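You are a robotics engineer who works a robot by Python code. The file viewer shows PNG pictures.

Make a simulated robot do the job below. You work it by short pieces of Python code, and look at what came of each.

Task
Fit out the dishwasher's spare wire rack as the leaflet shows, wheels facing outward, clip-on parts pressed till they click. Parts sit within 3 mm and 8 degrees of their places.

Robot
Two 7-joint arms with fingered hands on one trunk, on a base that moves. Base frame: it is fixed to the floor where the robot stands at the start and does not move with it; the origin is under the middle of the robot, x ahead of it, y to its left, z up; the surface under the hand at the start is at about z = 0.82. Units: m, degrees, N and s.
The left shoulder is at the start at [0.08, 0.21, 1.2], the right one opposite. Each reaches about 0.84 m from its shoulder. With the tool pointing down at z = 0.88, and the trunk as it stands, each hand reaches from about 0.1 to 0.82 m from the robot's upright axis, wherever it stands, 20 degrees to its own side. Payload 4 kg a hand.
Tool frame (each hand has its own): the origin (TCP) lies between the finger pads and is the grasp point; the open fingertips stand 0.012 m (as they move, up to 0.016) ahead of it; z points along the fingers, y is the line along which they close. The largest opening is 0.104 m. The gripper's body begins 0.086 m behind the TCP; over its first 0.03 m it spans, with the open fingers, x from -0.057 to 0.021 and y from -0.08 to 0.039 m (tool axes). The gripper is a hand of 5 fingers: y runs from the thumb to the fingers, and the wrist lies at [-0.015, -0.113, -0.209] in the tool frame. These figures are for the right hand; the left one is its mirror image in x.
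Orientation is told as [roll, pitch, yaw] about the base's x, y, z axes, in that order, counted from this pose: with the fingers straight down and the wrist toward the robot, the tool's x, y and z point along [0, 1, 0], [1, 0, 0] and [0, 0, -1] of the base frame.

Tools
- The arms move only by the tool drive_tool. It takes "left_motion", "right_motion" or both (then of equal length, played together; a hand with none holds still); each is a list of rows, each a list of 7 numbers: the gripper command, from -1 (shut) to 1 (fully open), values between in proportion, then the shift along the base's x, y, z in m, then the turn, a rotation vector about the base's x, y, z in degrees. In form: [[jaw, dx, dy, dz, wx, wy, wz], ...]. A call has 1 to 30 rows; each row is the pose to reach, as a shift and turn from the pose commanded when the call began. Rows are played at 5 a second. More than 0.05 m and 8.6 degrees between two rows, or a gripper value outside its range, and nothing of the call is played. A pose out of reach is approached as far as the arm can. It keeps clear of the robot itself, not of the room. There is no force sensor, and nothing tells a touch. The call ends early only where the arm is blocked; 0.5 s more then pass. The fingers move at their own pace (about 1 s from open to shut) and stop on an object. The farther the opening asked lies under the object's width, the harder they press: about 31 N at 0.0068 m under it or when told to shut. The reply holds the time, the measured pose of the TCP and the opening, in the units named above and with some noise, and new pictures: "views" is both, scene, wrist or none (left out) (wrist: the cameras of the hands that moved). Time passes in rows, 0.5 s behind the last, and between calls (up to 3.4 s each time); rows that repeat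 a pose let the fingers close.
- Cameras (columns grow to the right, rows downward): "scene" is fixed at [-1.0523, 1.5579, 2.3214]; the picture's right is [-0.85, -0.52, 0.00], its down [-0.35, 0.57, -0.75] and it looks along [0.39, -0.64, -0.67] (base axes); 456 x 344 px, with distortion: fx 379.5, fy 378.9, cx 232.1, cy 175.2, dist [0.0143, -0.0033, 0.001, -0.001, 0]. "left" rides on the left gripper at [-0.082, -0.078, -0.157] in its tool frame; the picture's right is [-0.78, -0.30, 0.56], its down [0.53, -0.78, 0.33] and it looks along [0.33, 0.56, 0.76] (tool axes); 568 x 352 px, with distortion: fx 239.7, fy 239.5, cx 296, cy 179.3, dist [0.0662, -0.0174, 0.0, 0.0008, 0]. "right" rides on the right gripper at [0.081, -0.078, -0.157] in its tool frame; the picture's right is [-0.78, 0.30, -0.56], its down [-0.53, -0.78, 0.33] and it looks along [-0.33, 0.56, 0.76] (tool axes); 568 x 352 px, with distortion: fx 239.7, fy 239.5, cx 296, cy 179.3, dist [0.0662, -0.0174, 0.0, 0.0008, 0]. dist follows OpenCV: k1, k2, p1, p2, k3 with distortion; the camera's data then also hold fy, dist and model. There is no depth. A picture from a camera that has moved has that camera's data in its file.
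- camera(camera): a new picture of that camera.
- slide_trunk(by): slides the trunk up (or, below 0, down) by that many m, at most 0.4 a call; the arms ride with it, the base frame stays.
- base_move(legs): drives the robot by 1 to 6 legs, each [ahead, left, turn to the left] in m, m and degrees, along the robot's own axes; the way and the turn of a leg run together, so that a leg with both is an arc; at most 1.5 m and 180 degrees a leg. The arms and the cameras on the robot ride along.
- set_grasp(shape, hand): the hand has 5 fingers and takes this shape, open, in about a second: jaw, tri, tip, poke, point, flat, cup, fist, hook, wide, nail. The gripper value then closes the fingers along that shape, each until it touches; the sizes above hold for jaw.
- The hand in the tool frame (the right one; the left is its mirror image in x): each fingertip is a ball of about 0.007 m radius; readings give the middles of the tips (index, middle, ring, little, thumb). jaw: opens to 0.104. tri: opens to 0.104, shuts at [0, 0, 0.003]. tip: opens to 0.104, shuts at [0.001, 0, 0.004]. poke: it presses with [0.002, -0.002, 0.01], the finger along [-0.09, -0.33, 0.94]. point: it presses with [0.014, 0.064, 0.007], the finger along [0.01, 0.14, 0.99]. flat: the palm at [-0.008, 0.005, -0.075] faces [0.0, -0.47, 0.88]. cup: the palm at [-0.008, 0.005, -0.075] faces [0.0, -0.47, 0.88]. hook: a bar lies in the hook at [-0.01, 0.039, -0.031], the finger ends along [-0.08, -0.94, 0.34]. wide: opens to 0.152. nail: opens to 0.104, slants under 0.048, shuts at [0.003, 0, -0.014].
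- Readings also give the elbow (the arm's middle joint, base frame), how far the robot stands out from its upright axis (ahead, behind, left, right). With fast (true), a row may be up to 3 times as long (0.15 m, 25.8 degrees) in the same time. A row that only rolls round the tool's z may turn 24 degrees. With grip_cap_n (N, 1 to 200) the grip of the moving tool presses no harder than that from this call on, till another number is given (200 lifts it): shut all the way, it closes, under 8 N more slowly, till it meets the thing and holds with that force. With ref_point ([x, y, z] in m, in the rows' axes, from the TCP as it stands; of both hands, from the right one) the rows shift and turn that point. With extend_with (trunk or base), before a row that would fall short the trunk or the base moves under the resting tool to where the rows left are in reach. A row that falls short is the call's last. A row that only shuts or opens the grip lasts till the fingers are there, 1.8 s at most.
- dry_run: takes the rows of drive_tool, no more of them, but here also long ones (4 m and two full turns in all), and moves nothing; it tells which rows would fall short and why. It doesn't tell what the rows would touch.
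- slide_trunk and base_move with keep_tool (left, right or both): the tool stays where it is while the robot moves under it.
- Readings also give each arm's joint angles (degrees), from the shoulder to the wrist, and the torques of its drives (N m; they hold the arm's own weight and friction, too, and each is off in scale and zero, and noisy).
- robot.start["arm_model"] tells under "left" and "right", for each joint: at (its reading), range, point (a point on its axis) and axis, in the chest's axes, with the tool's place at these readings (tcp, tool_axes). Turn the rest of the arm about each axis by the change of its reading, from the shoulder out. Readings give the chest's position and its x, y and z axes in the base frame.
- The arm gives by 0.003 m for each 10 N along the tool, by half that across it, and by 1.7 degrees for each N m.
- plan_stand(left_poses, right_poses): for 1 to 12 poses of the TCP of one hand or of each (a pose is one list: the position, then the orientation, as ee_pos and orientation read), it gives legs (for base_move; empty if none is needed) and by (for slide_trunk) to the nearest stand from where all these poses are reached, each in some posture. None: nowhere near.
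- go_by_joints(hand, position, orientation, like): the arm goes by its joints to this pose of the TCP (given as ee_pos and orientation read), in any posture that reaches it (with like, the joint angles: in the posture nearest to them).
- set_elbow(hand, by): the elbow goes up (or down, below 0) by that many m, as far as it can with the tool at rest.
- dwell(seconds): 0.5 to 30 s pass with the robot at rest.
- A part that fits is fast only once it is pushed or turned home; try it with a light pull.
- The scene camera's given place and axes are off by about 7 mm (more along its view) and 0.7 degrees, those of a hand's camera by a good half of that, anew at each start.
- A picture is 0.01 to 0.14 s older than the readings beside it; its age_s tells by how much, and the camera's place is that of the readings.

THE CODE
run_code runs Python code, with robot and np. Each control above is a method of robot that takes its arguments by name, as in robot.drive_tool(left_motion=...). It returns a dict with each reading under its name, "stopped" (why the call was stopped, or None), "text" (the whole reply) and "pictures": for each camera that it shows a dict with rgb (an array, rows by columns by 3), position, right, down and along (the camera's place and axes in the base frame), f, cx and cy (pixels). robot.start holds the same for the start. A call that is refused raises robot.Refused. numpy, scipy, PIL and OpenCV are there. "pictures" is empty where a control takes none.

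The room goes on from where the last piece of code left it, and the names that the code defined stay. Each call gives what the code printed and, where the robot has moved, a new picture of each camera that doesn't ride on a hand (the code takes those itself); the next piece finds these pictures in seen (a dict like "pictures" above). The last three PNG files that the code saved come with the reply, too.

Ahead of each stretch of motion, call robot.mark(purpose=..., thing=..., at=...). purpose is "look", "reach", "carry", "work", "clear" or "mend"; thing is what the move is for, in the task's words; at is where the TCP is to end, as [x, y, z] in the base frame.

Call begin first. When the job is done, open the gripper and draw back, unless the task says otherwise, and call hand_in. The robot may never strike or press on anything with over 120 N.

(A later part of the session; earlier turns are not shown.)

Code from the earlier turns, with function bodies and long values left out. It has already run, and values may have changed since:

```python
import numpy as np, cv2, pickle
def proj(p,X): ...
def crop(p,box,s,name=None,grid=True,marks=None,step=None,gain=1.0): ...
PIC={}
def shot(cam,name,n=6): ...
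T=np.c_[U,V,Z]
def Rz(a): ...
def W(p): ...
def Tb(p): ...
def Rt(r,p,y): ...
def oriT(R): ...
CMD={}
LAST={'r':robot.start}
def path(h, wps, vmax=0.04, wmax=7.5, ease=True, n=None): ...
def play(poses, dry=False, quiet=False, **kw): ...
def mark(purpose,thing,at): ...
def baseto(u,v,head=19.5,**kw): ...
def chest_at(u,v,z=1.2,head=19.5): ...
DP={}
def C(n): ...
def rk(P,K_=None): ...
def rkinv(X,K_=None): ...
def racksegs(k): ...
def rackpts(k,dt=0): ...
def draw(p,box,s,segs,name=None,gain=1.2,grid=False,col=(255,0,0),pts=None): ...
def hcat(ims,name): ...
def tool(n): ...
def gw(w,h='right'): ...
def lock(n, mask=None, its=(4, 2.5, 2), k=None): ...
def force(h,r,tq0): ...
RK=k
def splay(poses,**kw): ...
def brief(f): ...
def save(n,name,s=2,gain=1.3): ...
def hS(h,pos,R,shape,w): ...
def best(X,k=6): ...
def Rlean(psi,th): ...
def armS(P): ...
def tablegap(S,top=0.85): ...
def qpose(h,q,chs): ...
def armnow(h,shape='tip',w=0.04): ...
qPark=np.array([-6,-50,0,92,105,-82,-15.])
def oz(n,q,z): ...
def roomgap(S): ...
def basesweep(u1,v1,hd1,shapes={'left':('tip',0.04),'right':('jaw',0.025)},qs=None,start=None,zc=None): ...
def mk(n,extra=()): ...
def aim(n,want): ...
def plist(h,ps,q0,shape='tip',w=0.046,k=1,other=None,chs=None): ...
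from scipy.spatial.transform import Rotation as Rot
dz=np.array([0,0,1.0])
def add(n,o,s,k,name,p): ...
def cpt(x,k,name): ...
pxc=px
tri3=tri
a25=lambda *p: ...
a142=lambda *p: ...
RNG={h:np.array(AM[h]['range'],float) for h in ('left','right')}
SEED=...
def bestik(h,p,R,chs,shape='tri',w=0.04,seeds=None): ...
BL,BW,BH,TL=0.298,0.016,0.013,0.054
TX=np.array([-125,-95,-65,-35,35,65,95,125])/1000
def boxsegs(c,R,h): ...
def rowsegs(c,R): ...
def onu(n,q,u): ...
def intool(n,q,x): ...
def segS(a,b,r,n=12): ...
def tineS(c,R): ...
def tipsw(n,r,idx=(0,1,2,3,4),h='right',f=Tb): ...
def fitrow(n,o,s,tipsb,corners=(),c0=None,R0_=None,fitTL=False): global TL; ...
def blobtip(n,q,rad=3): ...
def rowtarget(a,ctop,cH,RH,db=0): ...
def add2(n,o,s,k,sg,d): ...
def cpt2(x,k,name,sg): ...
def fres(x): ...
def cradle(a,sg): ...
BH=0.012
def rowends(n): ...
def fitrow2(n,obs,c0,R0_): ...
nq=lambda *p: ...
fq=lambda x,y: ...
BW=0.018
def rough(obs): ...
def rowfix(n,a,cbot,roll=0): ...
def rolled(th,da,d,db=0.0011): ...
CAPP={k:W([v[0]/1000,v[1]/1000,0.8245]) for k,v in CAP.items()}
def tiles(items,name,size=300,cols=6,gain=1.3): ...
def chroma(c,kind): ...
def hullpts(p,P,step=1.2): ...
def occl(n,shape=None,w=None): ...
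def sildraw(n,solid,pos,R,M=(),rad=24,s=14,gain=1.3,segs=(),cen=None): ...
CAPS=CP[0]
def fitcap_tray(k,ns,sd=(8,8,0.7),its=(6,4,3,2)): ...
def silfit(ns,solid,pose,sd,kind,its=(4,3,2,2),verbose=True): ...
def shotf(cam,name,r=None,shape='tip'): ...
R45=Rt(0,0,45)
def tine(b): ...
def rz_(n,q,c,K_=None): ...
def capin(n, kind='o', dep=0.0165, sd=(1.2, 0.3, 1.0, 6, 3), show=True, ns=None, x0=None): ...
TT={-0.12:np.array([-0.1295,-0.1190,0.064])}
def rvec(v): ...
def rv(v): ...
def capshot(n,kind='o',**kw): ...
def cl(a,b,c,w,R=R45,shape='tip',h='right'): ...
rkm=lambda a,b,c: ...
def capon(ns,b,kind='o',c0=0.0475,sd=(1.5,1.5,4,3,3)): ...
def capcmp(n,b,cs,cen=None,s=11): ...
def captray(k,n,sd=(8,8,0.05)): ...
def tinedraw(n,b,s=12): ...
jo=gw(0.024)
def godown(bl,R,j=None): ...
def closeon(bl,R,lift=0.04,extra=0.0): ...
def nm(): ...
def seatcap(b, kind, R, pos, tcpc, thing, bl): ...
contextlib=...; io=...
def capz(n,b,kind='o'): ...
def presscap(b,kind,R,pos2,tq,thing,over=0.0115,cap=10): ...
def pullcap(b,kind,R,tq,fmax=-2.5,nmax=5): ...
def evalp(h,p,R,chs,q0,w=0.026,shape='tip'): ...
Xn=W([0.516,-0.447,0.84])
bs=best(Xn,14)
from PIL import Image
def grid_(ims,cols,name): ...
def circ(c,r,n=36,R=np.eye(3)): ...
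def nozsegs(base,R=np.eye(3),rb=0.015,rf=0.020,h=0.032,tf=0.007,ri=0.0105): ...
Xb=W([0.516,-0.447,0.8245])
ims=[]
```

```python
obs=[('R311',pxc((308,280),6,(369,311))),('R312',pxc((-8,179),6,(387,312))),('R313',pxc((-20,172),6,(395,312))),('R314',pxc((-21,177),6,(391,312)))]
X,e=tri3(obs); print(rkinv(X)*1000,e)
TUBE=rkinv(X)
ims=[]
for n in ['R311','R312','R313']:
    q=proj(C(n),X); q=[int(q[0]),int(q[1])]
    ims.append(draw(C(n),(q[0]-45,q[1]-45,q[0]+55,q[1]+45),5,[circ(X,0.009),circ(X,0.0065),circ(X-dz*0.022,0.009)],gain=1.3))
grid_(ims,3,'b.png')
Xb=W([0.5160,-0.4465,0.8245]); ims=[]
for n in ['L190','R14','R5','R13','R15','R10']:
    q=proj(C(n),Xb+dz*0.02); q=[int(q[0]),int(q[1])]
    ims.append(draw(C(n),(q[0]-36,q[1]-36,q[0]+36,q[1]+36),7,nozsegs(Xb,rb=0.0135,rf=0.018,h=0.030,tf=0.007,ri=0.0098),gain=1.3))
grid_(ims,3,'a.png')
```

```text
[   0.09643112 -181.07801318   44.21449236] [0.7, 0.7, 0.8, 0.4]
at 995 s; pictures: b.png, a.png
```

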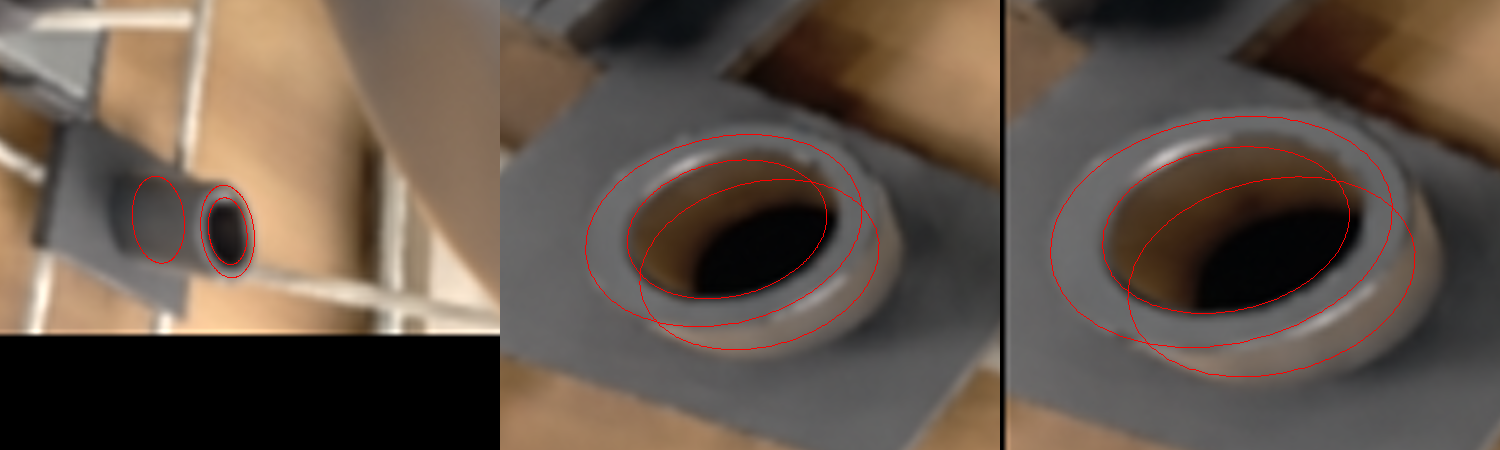

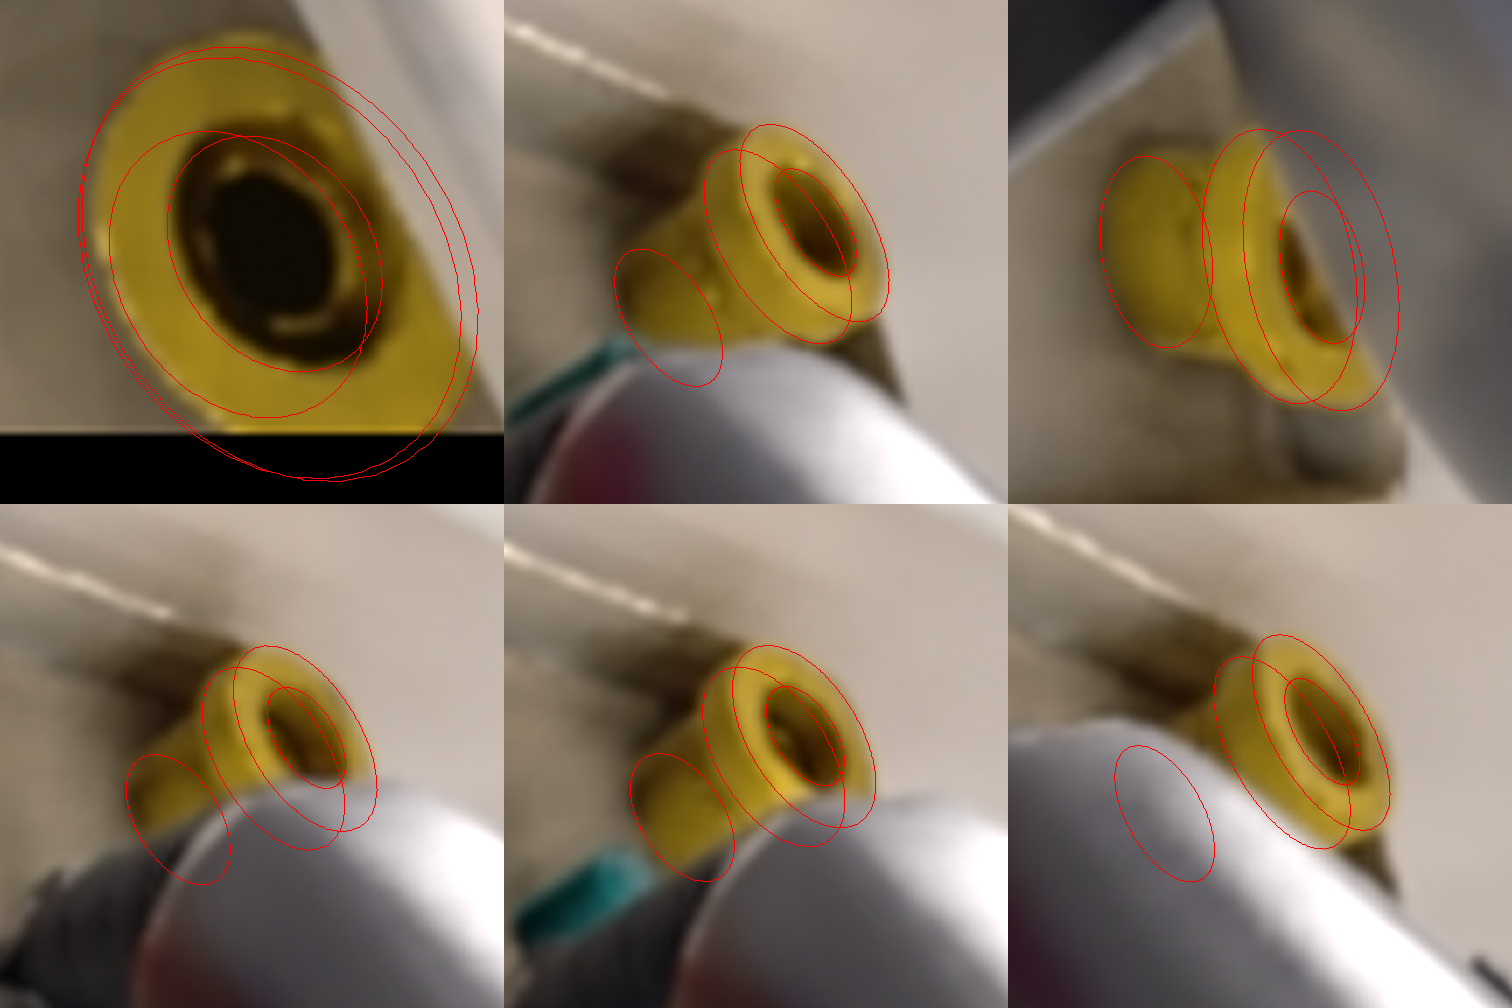

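```python
TUBE=np.array([0.0,-0.1815,0.0443]); NOZ=W([0.5165,-0.447,0.8245])
brief(rowsegs); brief(hS); brief(rackpts)
Xr=np.array([rkinv(x) for x in rackpts(RK)]); print(Xr.shape,Xr.min(0),Xr.max(0))
S=hS('left',np.zeros(3),np.eye(3),'tip',0.036); print(len(S)); 
print((S[S[:,2]+S[:,3]>-0.05]*1000).round(0).tolist())
```

```text
rowsegs : boxsegs c, R None None build_sl 2 build_tu [] BH * 2 / - R BL 2 / BW 2 / BH 2 / build_tu call3 TX get_iter x swap build_li swap get_iter for_iter =>x, c; R None None build_sl 0 build_tu [] x * + c, R None None build_sl 0 build_tu [] x * + R None None build_sl 2 build_tu [] TL * + build_tu list_app jump_bac swap =>x; + RET swap swap =>x; reraise

hS : fmodel h, shape w call3 =>s; np c_ pos, s None None build_sl None 3 build_sl build_tu [] R T @ + s None None build_sl 3 build_tu [] build_tu [] RET

rackpts : racksegs k call1 =>S; rk S _I 0 build_tu [] S _I 1 build_tu [] S _I 0 build_tu [] - _t dt + None None build_sl None build_tu [] * + k call2 RET

(2280, 3) [-0.17649498 -0.21804942  0.00534581] [0.17649498 0.21804942 0.11179589]
63
[[-1.0, -25.0, 2.0, 7.0], [-1.0, -29.0, -5.0, 7.0], [-0.0, -32.0, -11.0, 8.0], [0.0, -36.0, -18.0, 8.0], [-1.0, -36.0, -25.0, 10.0], [-1.0, -37.0, -33.0, 11.0], [-2.0, -37.0, -40.0, 12.0], [-3.0, -35.0, -51.0, 14.0], [-4.0, -34.0, -61.0, 16.0], [-2.0, 25.0, 4.0, 7.0], [-2.0, 29.0, -2.0, 7.0], [-3.0, 32.0, -7.0, 8.0], [-4.0, 36.0, -13.0, 8.0], [-5.0, 39.0, -21.0, 8.0], [-6.0, 41.0, -28.0, 9.0], [-7.0, 44.0, -36.0, 10.0], [-7.0, 39.0, -50.0, 10.0], [11.0, 28.0, -59.0, 11.0], [12.0, 25.0, -43.0, 10.0], [13.0, 23.0, -27.0, 10.0], [12.0, 15.0, -30.0, 9.0], [12.0, 8.0, -32.0, 8.0], [11.0, 0.0, -35.0, 8.0], [10.0, -1.0, -42.0, 8.0], [9.0, -3.0, -50.0, 7.0], [29.0, 23.0, -60.0, 11.0], [30.0, 19.0, -45.0, 10.0], [30.0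, 14.0, -30.0, 10.0], [29.0, 6.0, -32.0, 9.0], [28.0, -1.0, -34.0, 8.0], [27.0, -9.0, -36.0, 8.0], [26.0, -8.0, -43.0, 8.0], [26.0, -7.0, -49.0, 7.0], [25.0, -6.0, -56.0, 7.0], [47.0, 12.0, -57.0, 10.0], [47.0, 7.0, -45.0, 10.0], [45.0, 1.0, -46.0, 9.0], [44.0, -6.0, -47.0, 8.0], [42.0, -12.0, -48.0, 8.0], [40.0, -11.0, -53.0, 8.0]]
at 995 s; pictures: none, as the robot has not moved
```

```python
print(TX,TL,BL,BW,BH)
from scipy.spatial import cKDTree
def linepts(a,b,r,d=0.003):
    a=np.array(a,float); b=np.array(b,float); n=max(2,int(np.linalg.norm(b-a)/d)+1)
    return np.c_[np.linspace(a,b,n),np.full(n,r)]
Sg=np.array(racksegs(RK)); print(Sg.shape)
OB=[linepts(s[0],s[1],0.0025) for s in Sg]
for a0 in (-0.0545,0.0255):
    for da in (-0.005,0.005): OB.append(linepts([a0+da,-0.155,0.024],[a0+da,0.155,0.024],0.006))
    for x in TX: OB.append(linepts([a0,x,0.03],[a0,x,0.079],0.002))
for b in (0.16,0.08,-0.04,-0.12): OB.append(linepts([-0.1288,b,0.02],[-0.1288,b,0.066],0.006))
for b in (0.12,0.04): OB.append(linepts([-0.1288,b,0.02],[-0.1288,b,0.096],0.006))
for b in (-0.08,-0.16): OB.append(linepts([-0.1288,b,0.02],[-0.1288,b,0.094],0.0022))
for sgn in (-1,1):
    for c_ in np.arange(0.070,0.109,0.004): OB.append(linepts([sgn*0.1855,-0.057,c_],[sgn*0.1855,0.057,c_],0.003))
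    for b in (-0.04,0.04): OB.append(np.array([[sgn*0.194,b,0.089,0.015]]))
OB=np.concatenate(OB)
def obgap(S,excl=None,extra=None):
    P=np.array([rkinv(s[:3]) for s in S]); O=OB if extra is None else np.r_[OB,extra]
    if excl is not None: O=O[np.hypot(O[:,0]-excl[0],O[:,1]-excl[1])>0.004]
    D=np.linalg.norm(P[:,None]-O[None,:,:3],axis=2)-O[None,:,3]-S[:,3:4]
    i,j=np.unravel_index(D.argmin(),D.shape)
    return round(D[i,j]*1000,1),int(i),(O[j,:3]*1000).round(0).tolist()
chs=chest_at(0.15,-0.10,1.25,-15)
print('pick')
for ro in (-20,-25,-30,-35):
    out=[]
    for y in range(-45,46,15):
        e,g,kk,q=evalp('left',NOZ+dz*0.029,Rt(ro,0,y),chs,[-30,25,-8,80,-26,-80,70],w=0.05)
        S=hS('left',NOZ+dz*0.029,Rt(ro,0,y),'tip',0.05)
        out.append((y,float(round(g*1000)),round(e,2),float(round((S[:,2]-S[:,3]).min()-0.8245,3)),int(q[6])))
    print(ro,out)
print('place')
for ro in (0,-25,-30):
    print(ro,[(y,obgap(hS('left',rk(TUBE+[0,0,0.014]),Rt(ro,0,y),'tip',0.036))[0]) for y in range(-90,91,15)])
```

```text
[-0.125 -0.095 -0.065 -0.035  0.035  0.065  0.095  0.125] 0.053819896701962626 0.298 0.018 0.012
(64, 2, 3)
pick
-20 [(-45, -11.0, np.float64(0.0), 0.019, 27), (-30, -11.0, np.float64(0.0), 0.019, 50), (-15, -10.0, np.float64(0.0), 0.019, 71), (0, 0.0, np.float64(0.0), 0.019, 89), (15, -10.0, np.float64(0.0), 0.019, 105), (30, -21.0, np.float64(0.0), 0.019, 119), (45, -34.0, np.float64(0.01), 0.019, 133)]
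-25 [(-45, -12.0, np.float64(0.0), 0.019, 25), (-30, -11.0, np.float64(0.0), 0.019, 49), (-15, -8.0, np.float64(0.0), 0.019, 72), (0, 4.0, np.float64(0.0), 0.019, 92), (15, -6.0, np.float64(0.0), 0.019, 108), (30, -15.0, np.float64(0.0), 0.019, 123), (45, -23.0, np.float64(0.03), 0.019, 135)]
-30 [(-45, -11.0, np.float64(0.01), 0.019, 22), (-30, -10.0, np.float64(0.0), 0.019, 48), (-15, -4.0, np.float64(0.0), 0.019, 73), (0, 7.0, np.float64(0.0), 0.019, 95), (15, -2.0, np.float64(0.0), 0.019, 112), (30, -13.0, np.float64(0.0), 0.019, 127), (45, -18.0, np.float64(0.01), 0.019, 140)]
-35 [(-45, -11.0, np.float64(0.01), 0.02, 18), (-30, -9.0, np.float64(0.0), 0.02, 45), (-15, 0.0, np.float64(0.0), 0.02, 74), (0, 10.0, np.float64(0.0), 0.02, 98), (15, 2.0, np.float64(0.0), 0.02, 117), (30, -9.0, np.float64(0.0), 0.02, 131), (45, -16.0, np.float64(0.01), 0.02, 145)]
place
0 [(-90, np.float64(-8.3)), (-75, np.float64(-7.8)), (-60, np.float64(-8.9)), (-45, np.float64(-8.0)), (-30, np.float64(-2.3)), (-15, np.float64(6.0)), (0, np.float64(15.7)), (15, np.float64(7.6)), (30, np.float64(0.3)), (45, np.float64(-5.9)), (60, np.float64(-10.7)), (75, np.float64(-12.8)), (90, np.float64(-13.2))]
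-25 [(-90, np.float64(-8.5)), (-75, np.float64(-7.2)), (-60, np.float64(-2.4)), (-45, np.float64(2.7)), (-30, np.float64(-5.9)), (-15, np.float64(-10.2)), (0, np.float64(2.5)), (15, np.float64(8.9)), (30, np.float64(10.2)), (45, np.float64(7.1)), (60, np.float64(1.0)), (75, np.float64(-7.1)), (90, np.float64(-13.2))]
-30 [(-90, np.float64(-8.6)), (-75, np.float64(-5.6)), (-60, np.float64(-0.0)), (-45, np.float64(2.0)), (-30, np.float64(-7.9)), (-15, np.float64(-9.2)), (0, np.float64(-1.0)), (15, np.float64(7.5)), (30, np.float64(7.8)), (45, np.float64(4.5)), (60, np.float64(-0.9)), (75, np.float64(-6.3)), (90, np.float64(-14.3))]
at 995 s; pictures: none, as the robot has not moved
```

```python
TT[-0.08]=np.array([-0.1288,-0.0792,0.094]); TT[-0.16]=np.array([-0.1288,-0.159,0.094])
print([(y,obgap(hS('left',rk(TT[-0.16]-[0,0,0.006]),Rt(-8,0,y),'tip',0.024),excl=TT[-0.16])[0],obgap(hS('left',rk(TT[-0.08]-[0,0,0.006]),Rt(-8,0,y),'tip',0.024),excl=TT[-0.08])[0]) for y in range(-75,46,15)])
tg={'t3':(CAPP['t3']+dz*0.0187,Rt(-10,0,-30)),'t4':(CAPP['t4']+dz*0.0187,Rt(-8,0,-12)),'noz':(NOZ+dz*0.029,Rt(-30,0,0)),
    'p160':(rk(TT[-0.16]),Rt(-8,0,-30)),'p80':(rk(TT[-0.08]),Rt(-8,0,-30)),'tube':(rk(TUBE+[0,0,0.014]),Rt(-30,0,20))}
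seeds={'t3':[-16,57,15,34,-12,-53,15],'t4':[-31,28,-9,72,-23,-73,65],'noz':[-30,25,-8,80,-26,-80,90],'p160':[60,20,-20,120,20,-95,0],'p80':[70,20,-20,120,20,-95,0],'tube':[40,20,-20,100,0,-80,40]}
for bu,bv,hd,cz in [(0.15,-0.10,-15,1.2),(0.15,-0.10,-15,1.26),(0.16,-0.12,-10,1.24),(0.16,-0.14,0,1.24),(0.16,-0.16,10,1.24),(0.16,-0.10,-20,1.28)]:
    chs=chest_at(bu,bv,cz,hd); print('stand',bu,bv,hd,cz)
    p_,R_,P=qpose('right',np.array(qPark,float),chs); S=np.r_[hS('right',p_,R_,'tip',0.03),armS(P)]
    print('  right park',{k:round(float(v),3) for k,v in roomgap(S).items()},round(tablegap(S),3),Tb(p_).round(2))
    for k,(p,R) in tg.items():
        e,g,kk,q=evalp('left',p,R,chs,seeds[k])
        print('   ',k,round(e,3),q.round(0).astype(int).tolist())
```

```text
[(-75, np.float64(13.2), np.float64(15.6)), (-60, np.float64(15.8), np.float64(17.3)), (-45, np.float64(16.8), np.float64(16.9)), (-30, np.float64(11.3), np.float64(11.3)), (-15, np.float64(7.3), np.float64(7.4)), (0, np.float64(4.6), np.float64(4.6)), (15, np.float64(4.7), np.float64(4.7)), (30, np.float64(7.6), np.float64(7.5)), (45, np.float64(8.1), np.float64(8.2))]
stand 0.15 -0.1 -15 1.2
  right park {'wall': 0.151, 'sill': 0.117, 'shelf': 0.643} 0.203 [ 0.22 -0.13  0.86]
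    t3 0.0 [-16, 57, 15, 34, -12, -53, 15]
    t4 0.001 [-31, 28, -9, 83, -24, -85, 61]
    noz 0.0 [-35, 21, -13, 88, -29, -77, 91]
    p160 0.032 [-23, -38, 98, 122, 75, -96, -35]
    p80 41.633 [107, 14, -9, 113, 47, -115, -61]
    tube 0.004 [68, 2, 7, 114, 35, -86, -3]
stand 0.15 -0.1 -15 1.26
  right park {'wall': 0.151, 'sill': 0.095, 'shelf': 0.607} 0.208 [ 0.22 -0.13  0.92]
    t3 0.002 [-14, 57, 15, 22, -13, -41, 16]
    t4 0.0 [-31, 24, -9, 76, -26, -76, 66]
    noz 0.001 [-34, 18, -13, 80, -32, -67, 97]
    p160 3.016 [107, 1, -16, 117, 42, -115, -64]
    p80 14.627 [107, 12, -9, 105, 44, -115, -70]
    tube 0.005 [66, -3, 8, 107, 37, -75, -10]
stand 0.16 -0.12 -10 1.24
  right park {'wall': 0.125, 'sill': 0.075, 'shelf': 0.608} 0.19 [ 0.23 -0.14  0.9 ]
    t3 0.001 [-19, 56, 14, 28, -11, -46, 15]
    t4 0.0 [-34, 24, -11, 80, -25, -79, 64]
    noz 0.001 [-37, 18, -15, 84, -30, -70, 95]
    p160 11.647 [107, 3, -22, 119, 44, -115, -60]
    p80 20.354 [107, 14, -15, 106, 47, -115, -66]
    tube 0.005 [65, -1, 5, 108, 37, -79, -8]
stand 0.16 -0.14 0 1.24
  right park {'wall': 0.098, 'sill': 0.049, 'shelf': 0.602} 0.182 [ 0.23 -0.15  0.9 ]
    t3 0.006 [-25, 67, 14, 8, -13, -37, 16]
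    t4 0.0 [-39, 28, -14, 75, -22, -77, 63]
    noz 0.001 [-42, 21, -18, 81, -27, -68, 93]
    p160 0.006 [84, 7, -15, 115, 45, -115, -55]
    p80 0.004 [100, 20, -25, 102, 52, -115, -59]
    tube 0.004 [58, 3, -3, 105, 34, -77, -4]
stand 0.16 -0.16 10 1.24
  right park {'wall': 0.076, 'sill': 0.021, 'shelf': 0.582} 0.175 [ 0.23 -0.15  0.9 ]
    t3 14.838 [-33, 70, 14, 2, -13, -31, 15]
    t4 0.0 [-44, 31, -16, 71, -19, -75, 61]
    noz 0.001 [-46, 23, -20, 78, -24, -66, 90]
    p160 0.003 [70, 11, -16, 112, 44, -111, -51]
    p80 0.003 [80, 22, -19, 99, 49, -113, -58]
    tube 0.004 [52, 8, -11, 100, 33, -74, 0]
stand 0.16 -0.1 -20 1.28
  right park {'wall': 0.159, 'sill': 0.1, 'shelf': 0.591} 0.209 [ 0.23 -0.13  0.94]
    t3 0.0 [-12, 50, 16, 32, -12, -43, 15]
    t4 0.001 [-29, 19, -8, 78, -28, -75, 68]
    noz 0.001 [-33, 13, -12, 81, -35, -66, 101]
    p160 0.019 [6, -17, 85, 113, 57, -104, -60]
    p80 17.735 [107, 10, 2, 102, 40, -115, -78]
    tube 0.006 [71, -5, 14, 104, 41, -75, -17]
at 995 s; pictures: none, as the robot has not moved
```

```python
for bu,bv,cz in [(0.16,0.05,1.292),(0.16,0.02,1.292),(0.16,0.05,1.25)]:
    chs=chest_at(bu,bv,cz); print('stand',bu,bv,cz)
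    for ro,y in [(-20,15),(-25,0),(-25,10),(-25,20),(-30,10)]:
        e,g,kk,q=evalp('right',CAPP['t3']+dz*0.0187,Rt(ro,0,y),chs,[31,46,6,44,16,-53,-63],w=0.024)
        print('   t3',ro,y,round(e,3),round(g,3),kk,q.round(0).astype(int).tolist())
    for ro in (0,-25):
        e,g,kk,q=evalp('right',rk(TT[-0.08]),Rt(ro,0,45),chs,[-36,28,-21,85,1,-75,15],w=0.024)
        print('   p80',ro,round(e,3),q.round(0).astype(int).tolist(),obgap(hS('right',rk(TT[-0.08]+[0,0,0.004]),Rt(ro,0,45),'tip',0.012),excl=TT[-0.08]))
for bu,bv,hd,cz in [(0.11,-0.07,-0.5,1.29),(0.11,-0.07,-0.5,1.25),(0.11,-0.10,8,1.29),(0.12,-0.12,10,1.27)]:
    chs=chest_at(bu,bv,cz,hd); print('stand',bu,bv,hd,cz)
    p_,R_,P=qpose('right',np.array(qPark,float),chs); S=np.r_[hS('right',p_,R_,'tip',0.03),armS(P)]
    print('  right park',{k:round(float(v),3) for k,v in roomgap(S).items()},round(tablegap(S),3),Tb(p_).round(2))
    for k in ('t4','noz','p160','tube'):
        p,R=tg[k]; e,g,kk,q=evalp('left',p,R,chs,seeds[k])
        print('   ',k,round(e,3),q.round(0).astype(int).tolist())
```

```text
stand 0.16 0.05 1.292
   t3 -20 15 0.001 0.012 wall [31, 46, 6, 36, 18, -45, -67]
   t3 -25 0 0.003 0.014 wall [25, 42, 6, 41, -5, -39, -37]
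   t3 -25 10 0.001 0.016 wall [28, 42, 5, 41, 9, -41, -57]
   t3 -25 20 0.001 0.018 wall [31, 43, 5, 39, 21, -44, -75]
   t3 -30 10 0.002 0.021 wall [27, 39, 5, 44, 4, -37, -54]
   p80 0 0.0 [-35, 23, -22, 87, 1, -72, 13] (np.float64(19.5), 3, [-176.0, -96.0, 112.0])
   p80 -25 0.001 [-42, 27, -31, 81, -22, -80, 19] (np.float64(11.4), 5, [-176.0, -84.0, 112.0])
stand 0.16 0.02 1.292
   t3 -20 15 0.0 0.012 wall [28, 42, 6, 43, 16, -47, -62]
   t3 -25 0 0.004 0.014 wall [21, 39, 6, 46, -8, -41, -33]
   t3 -25 10 0.002 0.016 wall [25, 38, 5, 47, 6, -42, -51]
   t3 -25 20 0.001 0.018 wall [28, 39, 4, 45, 18, -45, -69]
   t3 -30 10 0.002 0.021 wall [23, 36, 5, 49, 1, -39, -49]
   p80 0 0.0 [-38, 27, -22, 81, 0, -71, 16] (np.float64(19.5), 3, [-176.0, -96.0, 112.0])
   p80 -25 0.002 [-46, 32, -32, 74, -21, -80, 23] (np.float64(11.4), 5, [-176.0, -84.0, 112.0])
stand 0.16 0.05 1.25
   t3 -20 15 0.0 0.012 wall [31, 46, 6, 44, 16, -53, -63]
   t3 -25 0 0.003 0.014 wall [25, 42, 6, 49, -4, -47, -38]
   t3 -25 10 0.001 0.016 wall [28, 42, 5, 49, 8, -49, -54]
   t3 -25 20 0.001 0.018 wall [31, 43, 5, 47, 19, -51, -70]
   t3 -30 10 0.002 0.021 wall [26, 39, 4, 52, 4, -45, -53]
   p80 0 0.0 [-35, 27, -21, 91, 2, -80, 13] (np.float64(19.5), 3, [-176.0, -96.0, 112.0])
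   p80 -25 0.001 [-42, 31, -31, 85, -20, -87, 16] (np.float64(11.4), 5, [-176.0, -84.0, 112.0])
stand 0.11 -0.07 -0.5 1.29
  right park {'wall': 0.168, 'sill': 0.109, 'shelf': 0.615} 0.243 [ 0.18 -0.08  0.95]
    t4 0.003 [-41, 43, -12, 42, -22, -60, 69]
    noz 0.002 [-43, 35, -15, 51, -28, -53, 100]
    p160 0.003 [66, 0, -14, 112, 36, -97, -50]
    tube 0.004 [50, 2, -11, 96, 27, -59, 7]
stand 0.11 -0.07 -0.5 1.25
  right park {'wall': 0.168, 'sill': 0.113, 'shelf': 0.637} 0.234 [ 0.18 -0.08  0.91]
    t4 0.002 [-40, 43, -12, 49, -21, -67, 65]
    noz 0.001 [-43, 36, -15, 58, -25, -59, 95]
    p160 0.003 [67, 4, -16, 116, 38, -103, -44]
    tube 0.003 [50, 4, -12, 102, 25, -66, 11]
stand 0.11 -0.1 8 1.29
  right park {'wall': 0.136, 'sill': 0.077, 'shelf': 0.608} 0.235 [ 0.19 -0.1   0.95]
    t4 0.003 [-46, 44, -13, 41, -20, -58, 66]
    noz 0.002 [-48, 35, -17, 51, -25, -51, 96]
    p160 0.003 [62, 5, -21, 107, 37, -95, -48]
    tube 0.004 [45, 8, -17, 90, 28, -59, 8]
stand 0.12 -0.12 10 1.27
  right park {'wall': 0.116, 'sill': 0.059, 'shelf': 0.602} 0.219 [ 0.19 -0.11  0.93]
    t4 0.002 [-46, 40, -14, 50, -19, -63, 63]
    noz 0.001 [-47, 32, -18, 59, -23, -56, 93]
    p160 0.003 [63, 9, -21, 108, 39, -100, -47]
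    tube 0.004 [46, 9, -17, 93, 29, -63, 7]
at 995 s; pictures: none, as the robot has not moved
```

```python
pb=CMD['right'][0].copy(); pb[2]=rkm(0,0,0)[2]
mark('clear','teal cap',pb+dz*0.155)
ps=[(pb+dz*0.094,R45,jo),(pb+dz*0.102,R45,jo),(pb+dz*0.125,R45,jo),(rkm(-120,25,152),Rt(0,0,42),jo),(rkm(-108,0,158),Rt(0,0,38),jo)]
r=play({'right':ps},quiet=True)
Rg=Rt(-25,0,12)
mark('reach','teal cap',CAPP['t3']+dz*0.0187)
basesweep(0.155,0.04,19.5,{'left':('tip',0.03),'right':('tip',0.03)}) if False else None
r=baseto(0.155,0.04,19.5); LAST['r']=r
print(Tb([*r['robot x, y, heading'][:2],0]))
pc_=CAPP['t3']; ph=pc_+dz*0.0487+W([0,0.012,0])
wps=[(W([0.64,0.0,0.98]),Rt(-5,0,28),jo),(W([0.735,-0.30,0.955]),Rt(-20,0,14),jo),(ph+W([-0.005,0.035,0.035]),Rg,jo),(ph,Rg,jo)]
ps=path('right',wps,vmax=0.048)
q=plist('right',ps,r['right_joint angles'],'tip',0.026,2,armnow('left'))
```

```text
t 998.3 stopped None base [0.1353, 0.0902, 20.0] chest [0.1361, 0.0951, 1.2914]
  left uvz [0.499  0.4662 1.0945] ori [-2.8 -9.6 15.6] err [1.3 0.3 1.1] [-0.1 -0.1 -0.1] w 0.032 elb [0.22  0.381 1.021] 
    q [91.1, 27.8, -35.5, 128.0, 45.4, -102.2, -7.4] tq [-1.73, 8.54, 2.16, 1.88, 0.23, 0.86, -0.02]
  right uvz [0.5671 0.1901 0.9779] ori [ 0.   0.  38.2] err [ 0.6 -0.2  0.4] [-0.  -0.   0.2] w 0.0233 elb [ 0.348 -0.103  1.021] 
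    q [-33.1, 28.8, -19.5, 93.0, -0.1, -84.4, 15.5] tq [0.43, 12.39, 0.04, 3.62, -0.43, 0.5, 0.22]
[0.15764877 0.03986219 0.        ]
Traceback (most recent call last):
  File "code634", line 13, in <module>
    q=plist('right',ps,r['right_joint angles'],'tip',0.026,2,armnow('left'))
  File "code449", line 6, in plist
    print(i,(rkinv(p)*1000).round(0),'room %.3f tab %.3f rackH %.3f wireH %.3f rackA %.3f'%(min(roomgap(S).values()),tablegap(S,0.82),rackgap(Sh),wiregap(Sh) if np.isscalar(wiregap(Sh)) else wiregap(Sh)[0],rackgap(Sa)),('oth %.3f'%gap(S,other)[0] if other is not None else ''),'e %.3f'%e,q.round(0))
                                                                                                                                      ~~~~~~~^^^^
  File "code345", line 1, in rackgap
    def rackgap(S): return obgap(S,(RK['u'],RK['v'],0.877),RK['yaw'],(0.2,0.222,0.058))
                           ~~~~~^^^^^^^^^^^^^^^^^^^^^^^^^^^^^^^^^^^^^^^^^^^^^^^^^^^^^^^
TypeError: obgap() takes from 1 to 3 positional arguments but 4 were given
at 998 s; pictures: scene
```

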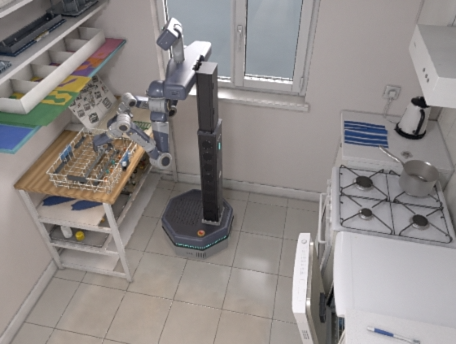

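```python
wgap=obgap
def obgap(S,c,yaw,hf):
    P=(S[:,:3]@T-np.array(c))@Rz(yaw)
    return float((np.linalg.norm(np.maximum(np.abs(P)-np.array(hf),0),axis=1)-S[:,3]).min())
import types
mine=['circ','nm','cnt','TT','rv','tg','seeds','OB','Sg','linepts','tine','grid_','rvec','rkm','TGT','evalp','Xr','NOZ','TUBE','obs','cand','jo','jp','pb','pt','ph','pg','Rg','R45','rz_','wgap','io','Image','X','S','P_','nl','Xb','Xn','bs','k','q_','ok','ft','zc','F','chs','out','d','p']
def names(co):
    s=set(co.co_names)
    for c in co.co_consts:
        if isinstance(c,types.CodeType): s|=names(c)
    return s
for k_,f_ in list(globals().items()):
    if isinstance(f_,types.FunctionType) and f_.__code__.co_filename.startswith('code') and int(f_.__code__.co_filename[4:])<544:
        u=names(f_.__code__)&set(mine)
        if u: print(k_,u)
q=plist('right',ps,r['right_joint angles'],'tip',0.026,2,armnow('left'))
```

```text
lf {'Image'}
save {'Image'}
arcp {'Rg'}
tv {'Image'}
rackfor {'io'}
quiet {'io'}
facev {'Image'}
sheet {'Image'}
diffim {'Image'}
show {'Image'}
drawS {'Image'}
tiles {'Image'}
0 [ -95. -129.  157.] room 0.212 tab 0.147 rackH 0.032 wireH 68.500 rackA 0.144 oth 0.169 e 0.000 [-31.  27. -19.  95.  -0. -85.  13.]
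2 [ -64. -217.  158.] room 0.190 tab 0.148 rackH 0.033 wireH 95.200 rackA 0.167 oth 0.241 e 0.001 [-21.  23. -14. 102.   0. -87.   4.]
4 [ -33. -304.  159.] room 0.171 tab 0.148 rackH 0.076 wireH 121.000 rackA 0.192 oth 0.317 e 0.001 [-12.  20. -10. 104.   2. -87.  -6.]
6 [  -8. -394.  152.] room 0.159 tab 0.141 rackH 0.152 wireH 139.600 rackA 0.215 oth 0.360 e 0.001 [ -4.  20.  -5. 103.   3. -85. -17.]
8 [  18. -483.  144.] room 0.146 tab 0.133 rackH 0.216 wireH 127.900 rackA 0.235 oth 0.365 e 0.001 [  5.  22.  -1.  98.   3. -81. -26.]
10 [  43. -572.  137.] room 0.130 tab 0.126 rackH 0.263 wireH 100.600 rackA 0.249 oth 0.372 e 0.001 [ 12.  26.   2.  90.   3. -75. -35.]
12 [  70. -656.  112.] room 0.119 tab 0.101 rackH 0.315 wireH 66.300 rackA 0.263 oth 0.381 e 0.001 [ 19.  31.   3.  76.   4. -65. -43.]
14 [  92. -734.   69.] room 0.044 tab 0.058 rackH 0.371 wireH 39.700 rackA 0.287 oth 0.393 e 0.001 [ 26.  38.   4.  56.   7. -52. -52.]
15 [  94. -750.   53.] room 0.028 tab 0.042 rackH 0.385 wireH 42.000 rackA 0.295 oth 0.397 e 0.000 [ 27.  40.   5.  50.   9. -48. -56.]
at 998 s; pictures: none, as the robot has not moved
```

```python
r=splay({'right':ps},grip_cap_n=4)
n=nm(); shotf('right',n); print(n,Tb(tool(n)[0]))
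pos,bl,ims=captray('t3',n)
save(n,'b.png',gain=1.3)
hcat(ims,'a.png')
```

```text
t 1002.7 stopped None base [0.1352, 0.0904, 20.0] chest [0.1368, 0.0933, 1.2924]
  right uvz [ 0.7821 -0.4452  0.872 ] ori [-25.2   0.2  12.1] err [ 0.6  1.7 -1.2] [-0.2  0.2  0.1] w 0.0233 elb [ 0.393 -0.244  1.049] 
    q [27.0, 39.3, 4.8, 51.1, 9.0, -48.0, -55.7] tq [0.54, 15.37, -1.23, 4.7, 0.08, 0.48, 0.19]
R393 [ 0.78157923 -0.44383195  0.87249626]
fit [-1.7  2.4  0. ] bias 0.3 n 51 med 0.25
t3 [ 779.7 -456.5  824.5]
in tool [ 9.5 -4.4 48.6]
at 1003 s; pictures: scene, b.png, a.png
```

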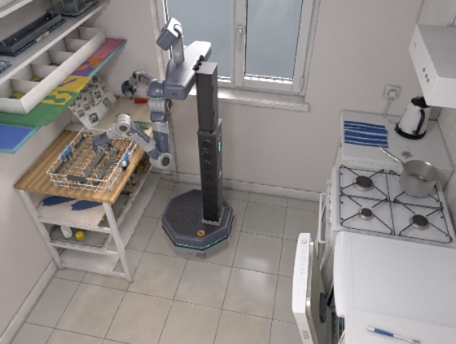

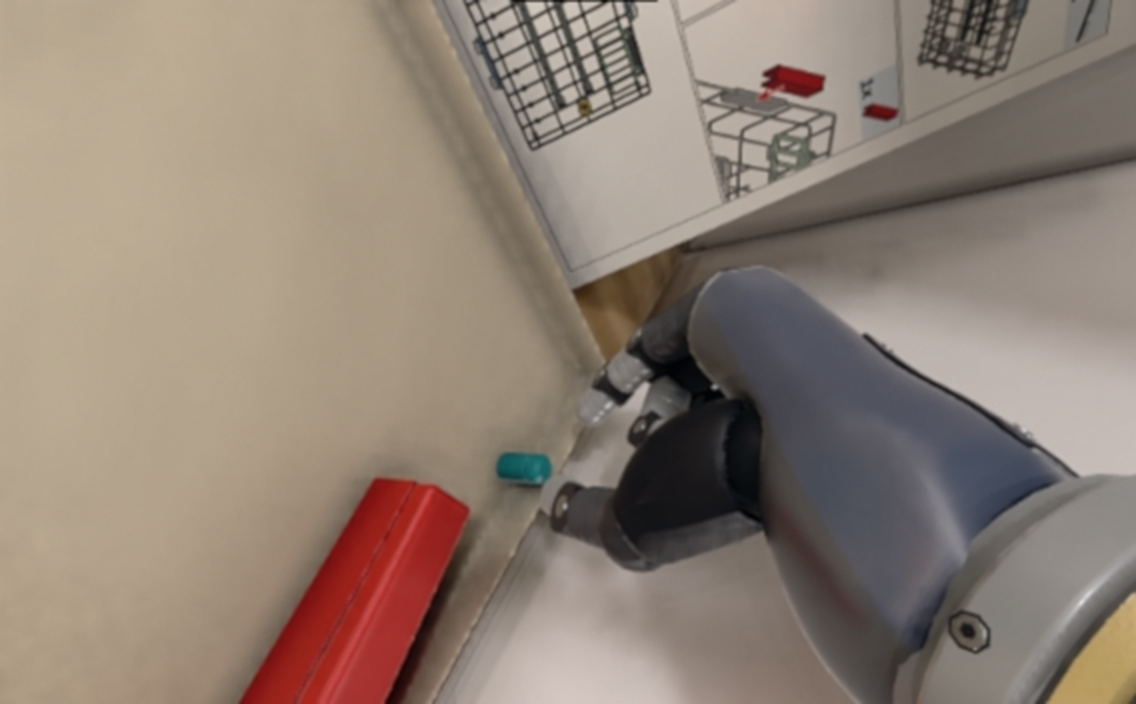

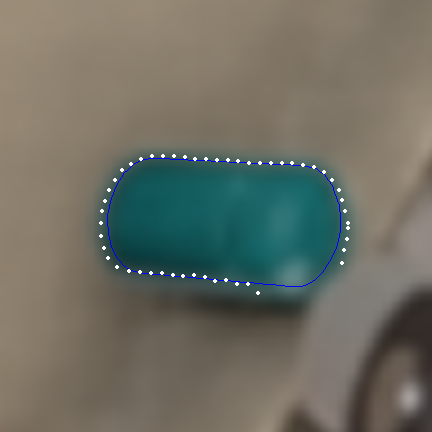

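```python
def tgt(R,h='right'):
    return np.array([0.001 if h=='right' else -0.001,-0.001,0.0035])+0.0152*(R.T@np.array([0,0,-1.]))
TGT=tgt(Rg); print(TGT)
CAPP['t3']=pos
tq=r['right_joint torques']
pg,r=godown(bl+np.array([0,-0.0005,0]),Rg); print(force('right',r,tq))
n=nm(); shotf('right',n); print(n,Tb(tool(n)[0])); tipsw(n,r,(0,4))
pos,bl,ims=captray('t3',n)
print('offset uvz',((Rg@(bl-TGT))@T*1000).round(1))
hcat(ims+[crop(PIC[n],(250,190,320,260),9,grid=True,gain=1.4)],'a.png')
```

```text
[ 0.0074238  -0.001       0.01727588]
[-2.4  3.3  8.9]
R394 [ 0.7817342  -0.45415609  0.85032342]
[[800.9, -452.3, 847.6], [762.2, -461.4, 848.8]]
fit [0.5 0.2 0. ] bias 0.34 n 53 med 0.32
t3 [ 780.2 -456.3  824.5]
in tool [ 9.5 -2.  24.1]
offset uvz [-0.8 -1.2 -7. ]
at 1004 s; pictures: scene, a.png
```

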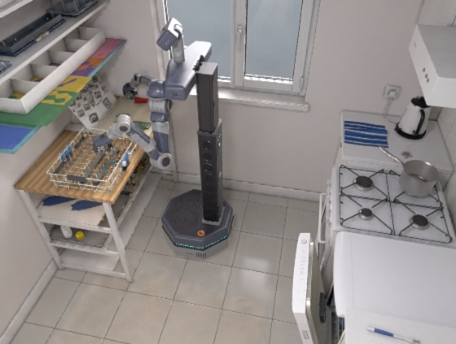

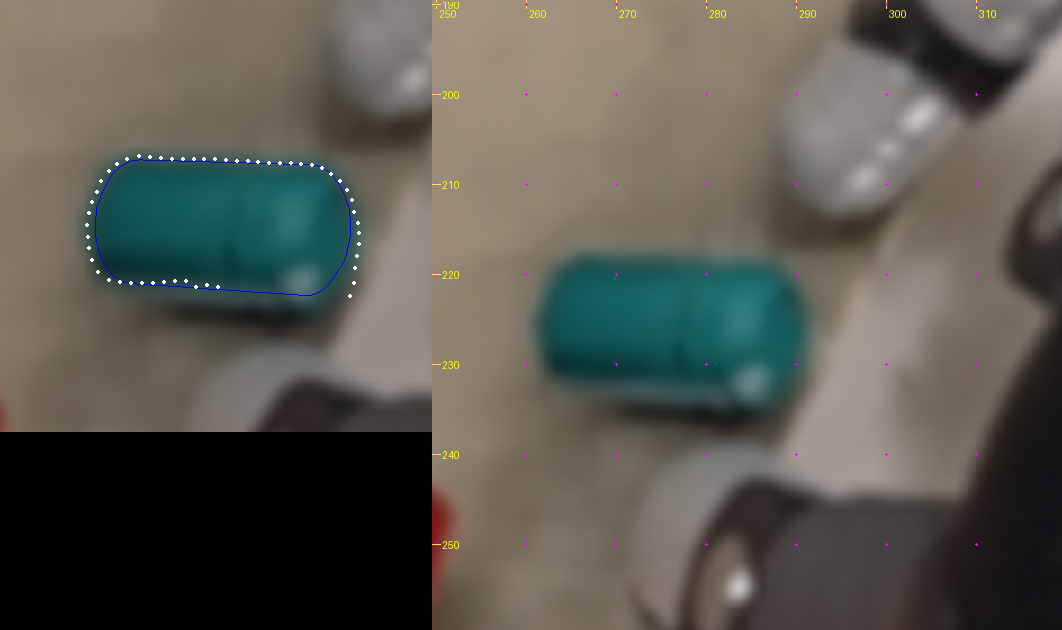

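```python
print(np.array(r['right_fingertips']).round(4).tolist())
for q in [(288,239),(293,226),(299,213)]: print(oz(n,q,0.841).round(4))
for q in [(217,350),(250,290),(282,232)]: print(oz('R393',q,0.841).round(4))
tp,tR=tool(n); S=hS('right',tp,tR,'tip',0.024); P_=S[:,:3]@T
i=np.argsort(P_[:,2]-S[:,3])[:14]; print(np.c_[P_[i]*1000,S[i,3]*1000].round(0).tolist())
save(n,'a.png',gain=1.4); shot('scene','S_394')
obs=[('R393',(469/2-.5,512/2-.5)),]
print(best(W([0.74,-0.43,0.85]),12))
```

```text
[[-0.0008, 0.0191, 0.0034], [-0.0078, -0.0043, -0.0468], [-0.0248, -0.0064, -0.0558], [-0.0373, -0.0082, -0.0623], [-0.0021, -0.0206, 0.0027]]
[ 0.7787 -0.4707  0.841 ]
[ 0.7912 -0.4687  0.841 ]
[ 0.8059 -0.4678  0.841 ]
[ 0.696  -0.4737  0.841 ]
[ 0.7373 -0.4735  0.841 ]
[ 0.7959 -0.4732  0.841 ]
[[800.0, -451.0, 846.0, 7.0], [763.0, -458.0, 848.0, 7.0], [803.0, -447.0, 851.0, 7.0], [759.0, -456.0, 854.0, 7.0], [806.0, -443.0, 856.0, 8.0], [809.0, -439.0, 860.0, 8.0], [755.0, -455.0, 860.0, 8.0], [751.0, -453.0, 867.0, 8.0], [811.0, -434.0, 867.0, 8.0], [750.0, -449.0, 873.0, 10.0], [813.0, -430.0, 873.0, 9.0], [749.0, -446.0, 879.0, 11.0], [814.0, -425.0, 880.0, 10.0], [804.0, -450.0, 880.0, 10.0]]
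[(np.float64(0.158), 'R394', [248, 247]), (np.float64(0.18), 'R393', [232, 253]), (np.float64(0.189), 'R14', [154, 41]), (np.float64(0.192), 'R11', [214, 48]), (np.float64(0.194), 'R10', [210, 48]), (np.float64(0.208), 'R13', [152, 69]), (np.float64(0.216), 'R15', [147, 67]), (np.float64(0.239), 'R46', [387, 287]), (np.float64(0.241), 'R370', [350, 182]), (np.float64(0.244), 'R9', [178, 99]), (np.float64(0.261), 'R369', [329, 193]), (np.float64(0.262), 'R45', [357, 287])]
at 1004 s; pictures: a.png
```

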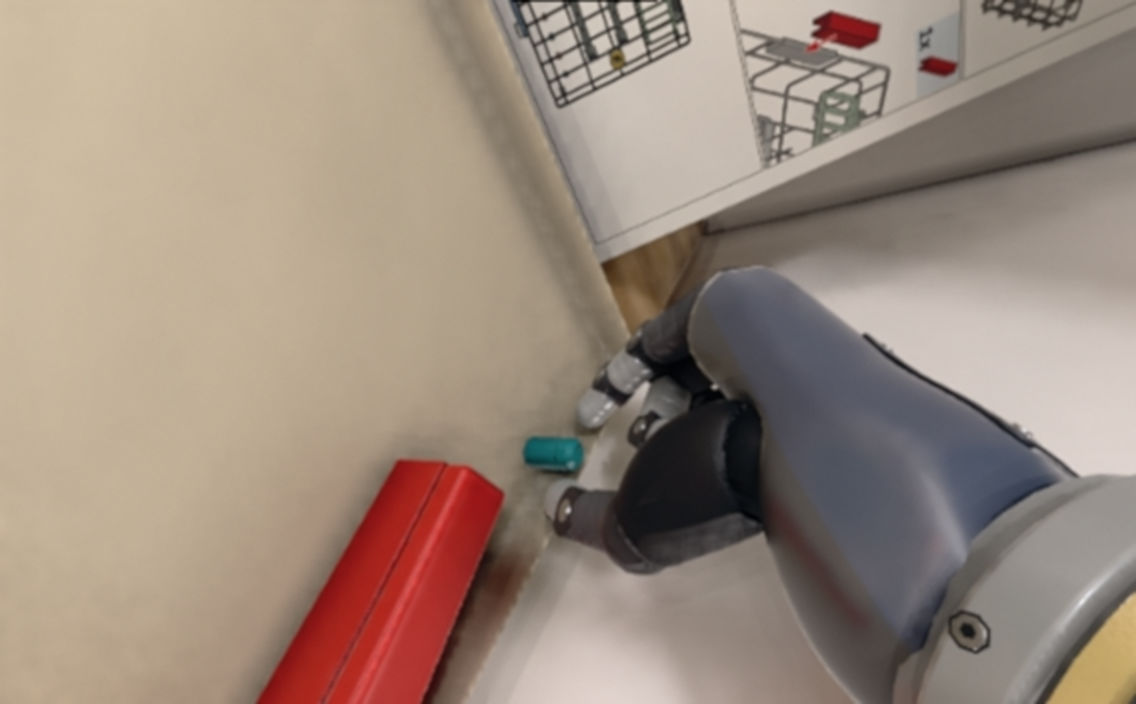

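```python
Rg=Rt(-25,0,0); TGT=tgt(Rg)
print(Tb(CMD['right'][0]))
pg=W([0.7803,-0.4578,0.8432])
mark('mend','teal cap',pg)
r=play({'right':[(pg+W([0,0.001,0.010]),Rt(-25,0,8),jo),(pg+W([0,0.001,0.010]),Rt(-25,0,1),jo),(pg+dz*0.004,Rg,jo),(pg,Rg,jo)]},quiet=True); print(force('right',r,tq))
n=nm(); shotf('right',n); print(n,Tb(tool(n)[0])); tipsw(n,r,(0,4)); print(np.array(r['right_fingertips'])[[0,4]].round(4).tolist())
pos,bl,ims=captray('t3',n)
print('offset uvz',((Rg@(bl-TGT))@T*1000).round(1))
hcat(ims+[crop(PIC[n],(250,190,320,260),9,grid=True,gain=1.4)],'a.png')
```

```text
[ 0.77995327 -0.45880166  0.84397085]
[-0.4  0.7  0.6]
R395 [ 0.78240323 -0.45603922  0.84194775]
[[801.5, -458.2, 839.2], [763.3, -457.4, 838.9]]
[[-0.0008, 0.0191, 0.0034], [0.0001, -0.0191, 0.0033]]
fit [ 0.6 -1.1  0. ] bias 0.83 n 49 med 0.25
t3 [ 780.4 -457.6  824.5]
in tool [ 5.9 -2.  16.5]
offset uvz [-1.  -1.   1.4]
at 1005 s; pictures: scene, a.png
```

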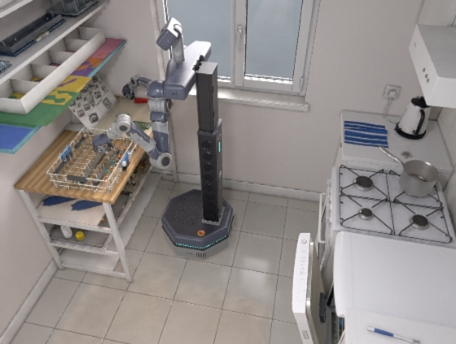

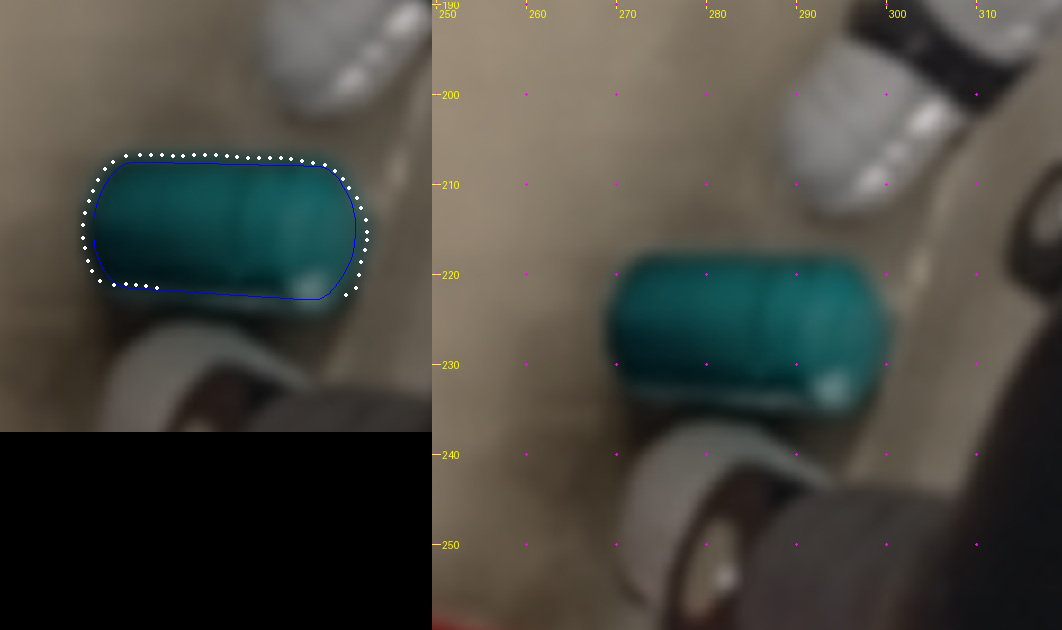

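```python
def capin(n,kind='o',dep=0.0165,sd=(1.2,0.3,1.0,6,3),ns=None,lean=0):
    tp,tR=tool(n); ft=PIC[n]['ft']; mid=(ft[0]+ft[4])/2
    Rb=np.diag([1,-1,-1.]); L=Rot.from_rotvec(np.radians([0,lean,0])).as_matrix()
    def pose(x):
        Rl=L@Rot.from_rotvec(np.radians([x[4],x[3],0])).as_matrix()@Rb
        cen=mid+L@np.array([x[0],x[1],0])/1000
        return tp+tR@(cen-Rl[:,2]*(dep+x[2]/1000)), tR@Rl
    (pos,R),M=silfit(ns or [n],CAPS,pose,sd,kind,its=(4,3,2,2))
    bl=tR.T@(pos-tp); ax=tR.T@R[:,2]
    print('base in tool',(bl*1000).round(1),'axis',ax.round(3),'tilt',np.degrees(np.arccos(R[2,2])).round(1),' rack base',(rkinv(pos)*1000).round(1),'top',(rkinv(pos+R[:,2]*0.022)*1000).round(1))
    return pos,R,bl,ax,[sildraw(m,CAPS,pos,R,M,rad=24,s=14,gain=1.0) for m in (ns or [n])]
pt=rk(TT[-0.08]); mark('carry','teal cap',pt+dz*0.002)
pg=CMD['right'][0]+W([-0.001,-0.0011,0.0006])
r=play({'right':[(pg,Rg,gw(0.020)),(pg,Rg,-1),(pg,Rg,-1),(pg+dz*0.005,Rg,-1),(pg+W([0,0.004,0.02]),Rg,-1),(pg+W([0,0.02,0.042]),Rg,-1)]},grip_cap_n=4,quiet=True)
print(np.array(r['right_fingertips'])[[0,4]].round(4).tolist(), r['right_grip_width'])
n=nm(); shotf('right',n)
pos,Rcap,bl,ax,ims=capin(n,'t',lean=25,dep=0.0152)
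hcat(ims+[crop(PIC[n],(255,195,315,255),11,grid=True,gain=1.4)],'a.png')
```

```text
[[0.0017, 0.0109, 0.0053], [0.0003, -0.0119, 0.0027]] 0.0048
fit [ 1.   0.1 -0.6  0.9  6.1] bias 0.69 n 46 med 0.09
base in tool [ 8.2 -2.  16.6] axis [-0.434  0.106 -0.895] tilt 6.1  rack base [  90.7 -739.4   46.4] top [  93.  -739.9   68.3]
at 1008 s; pictures: scene, a.png
```

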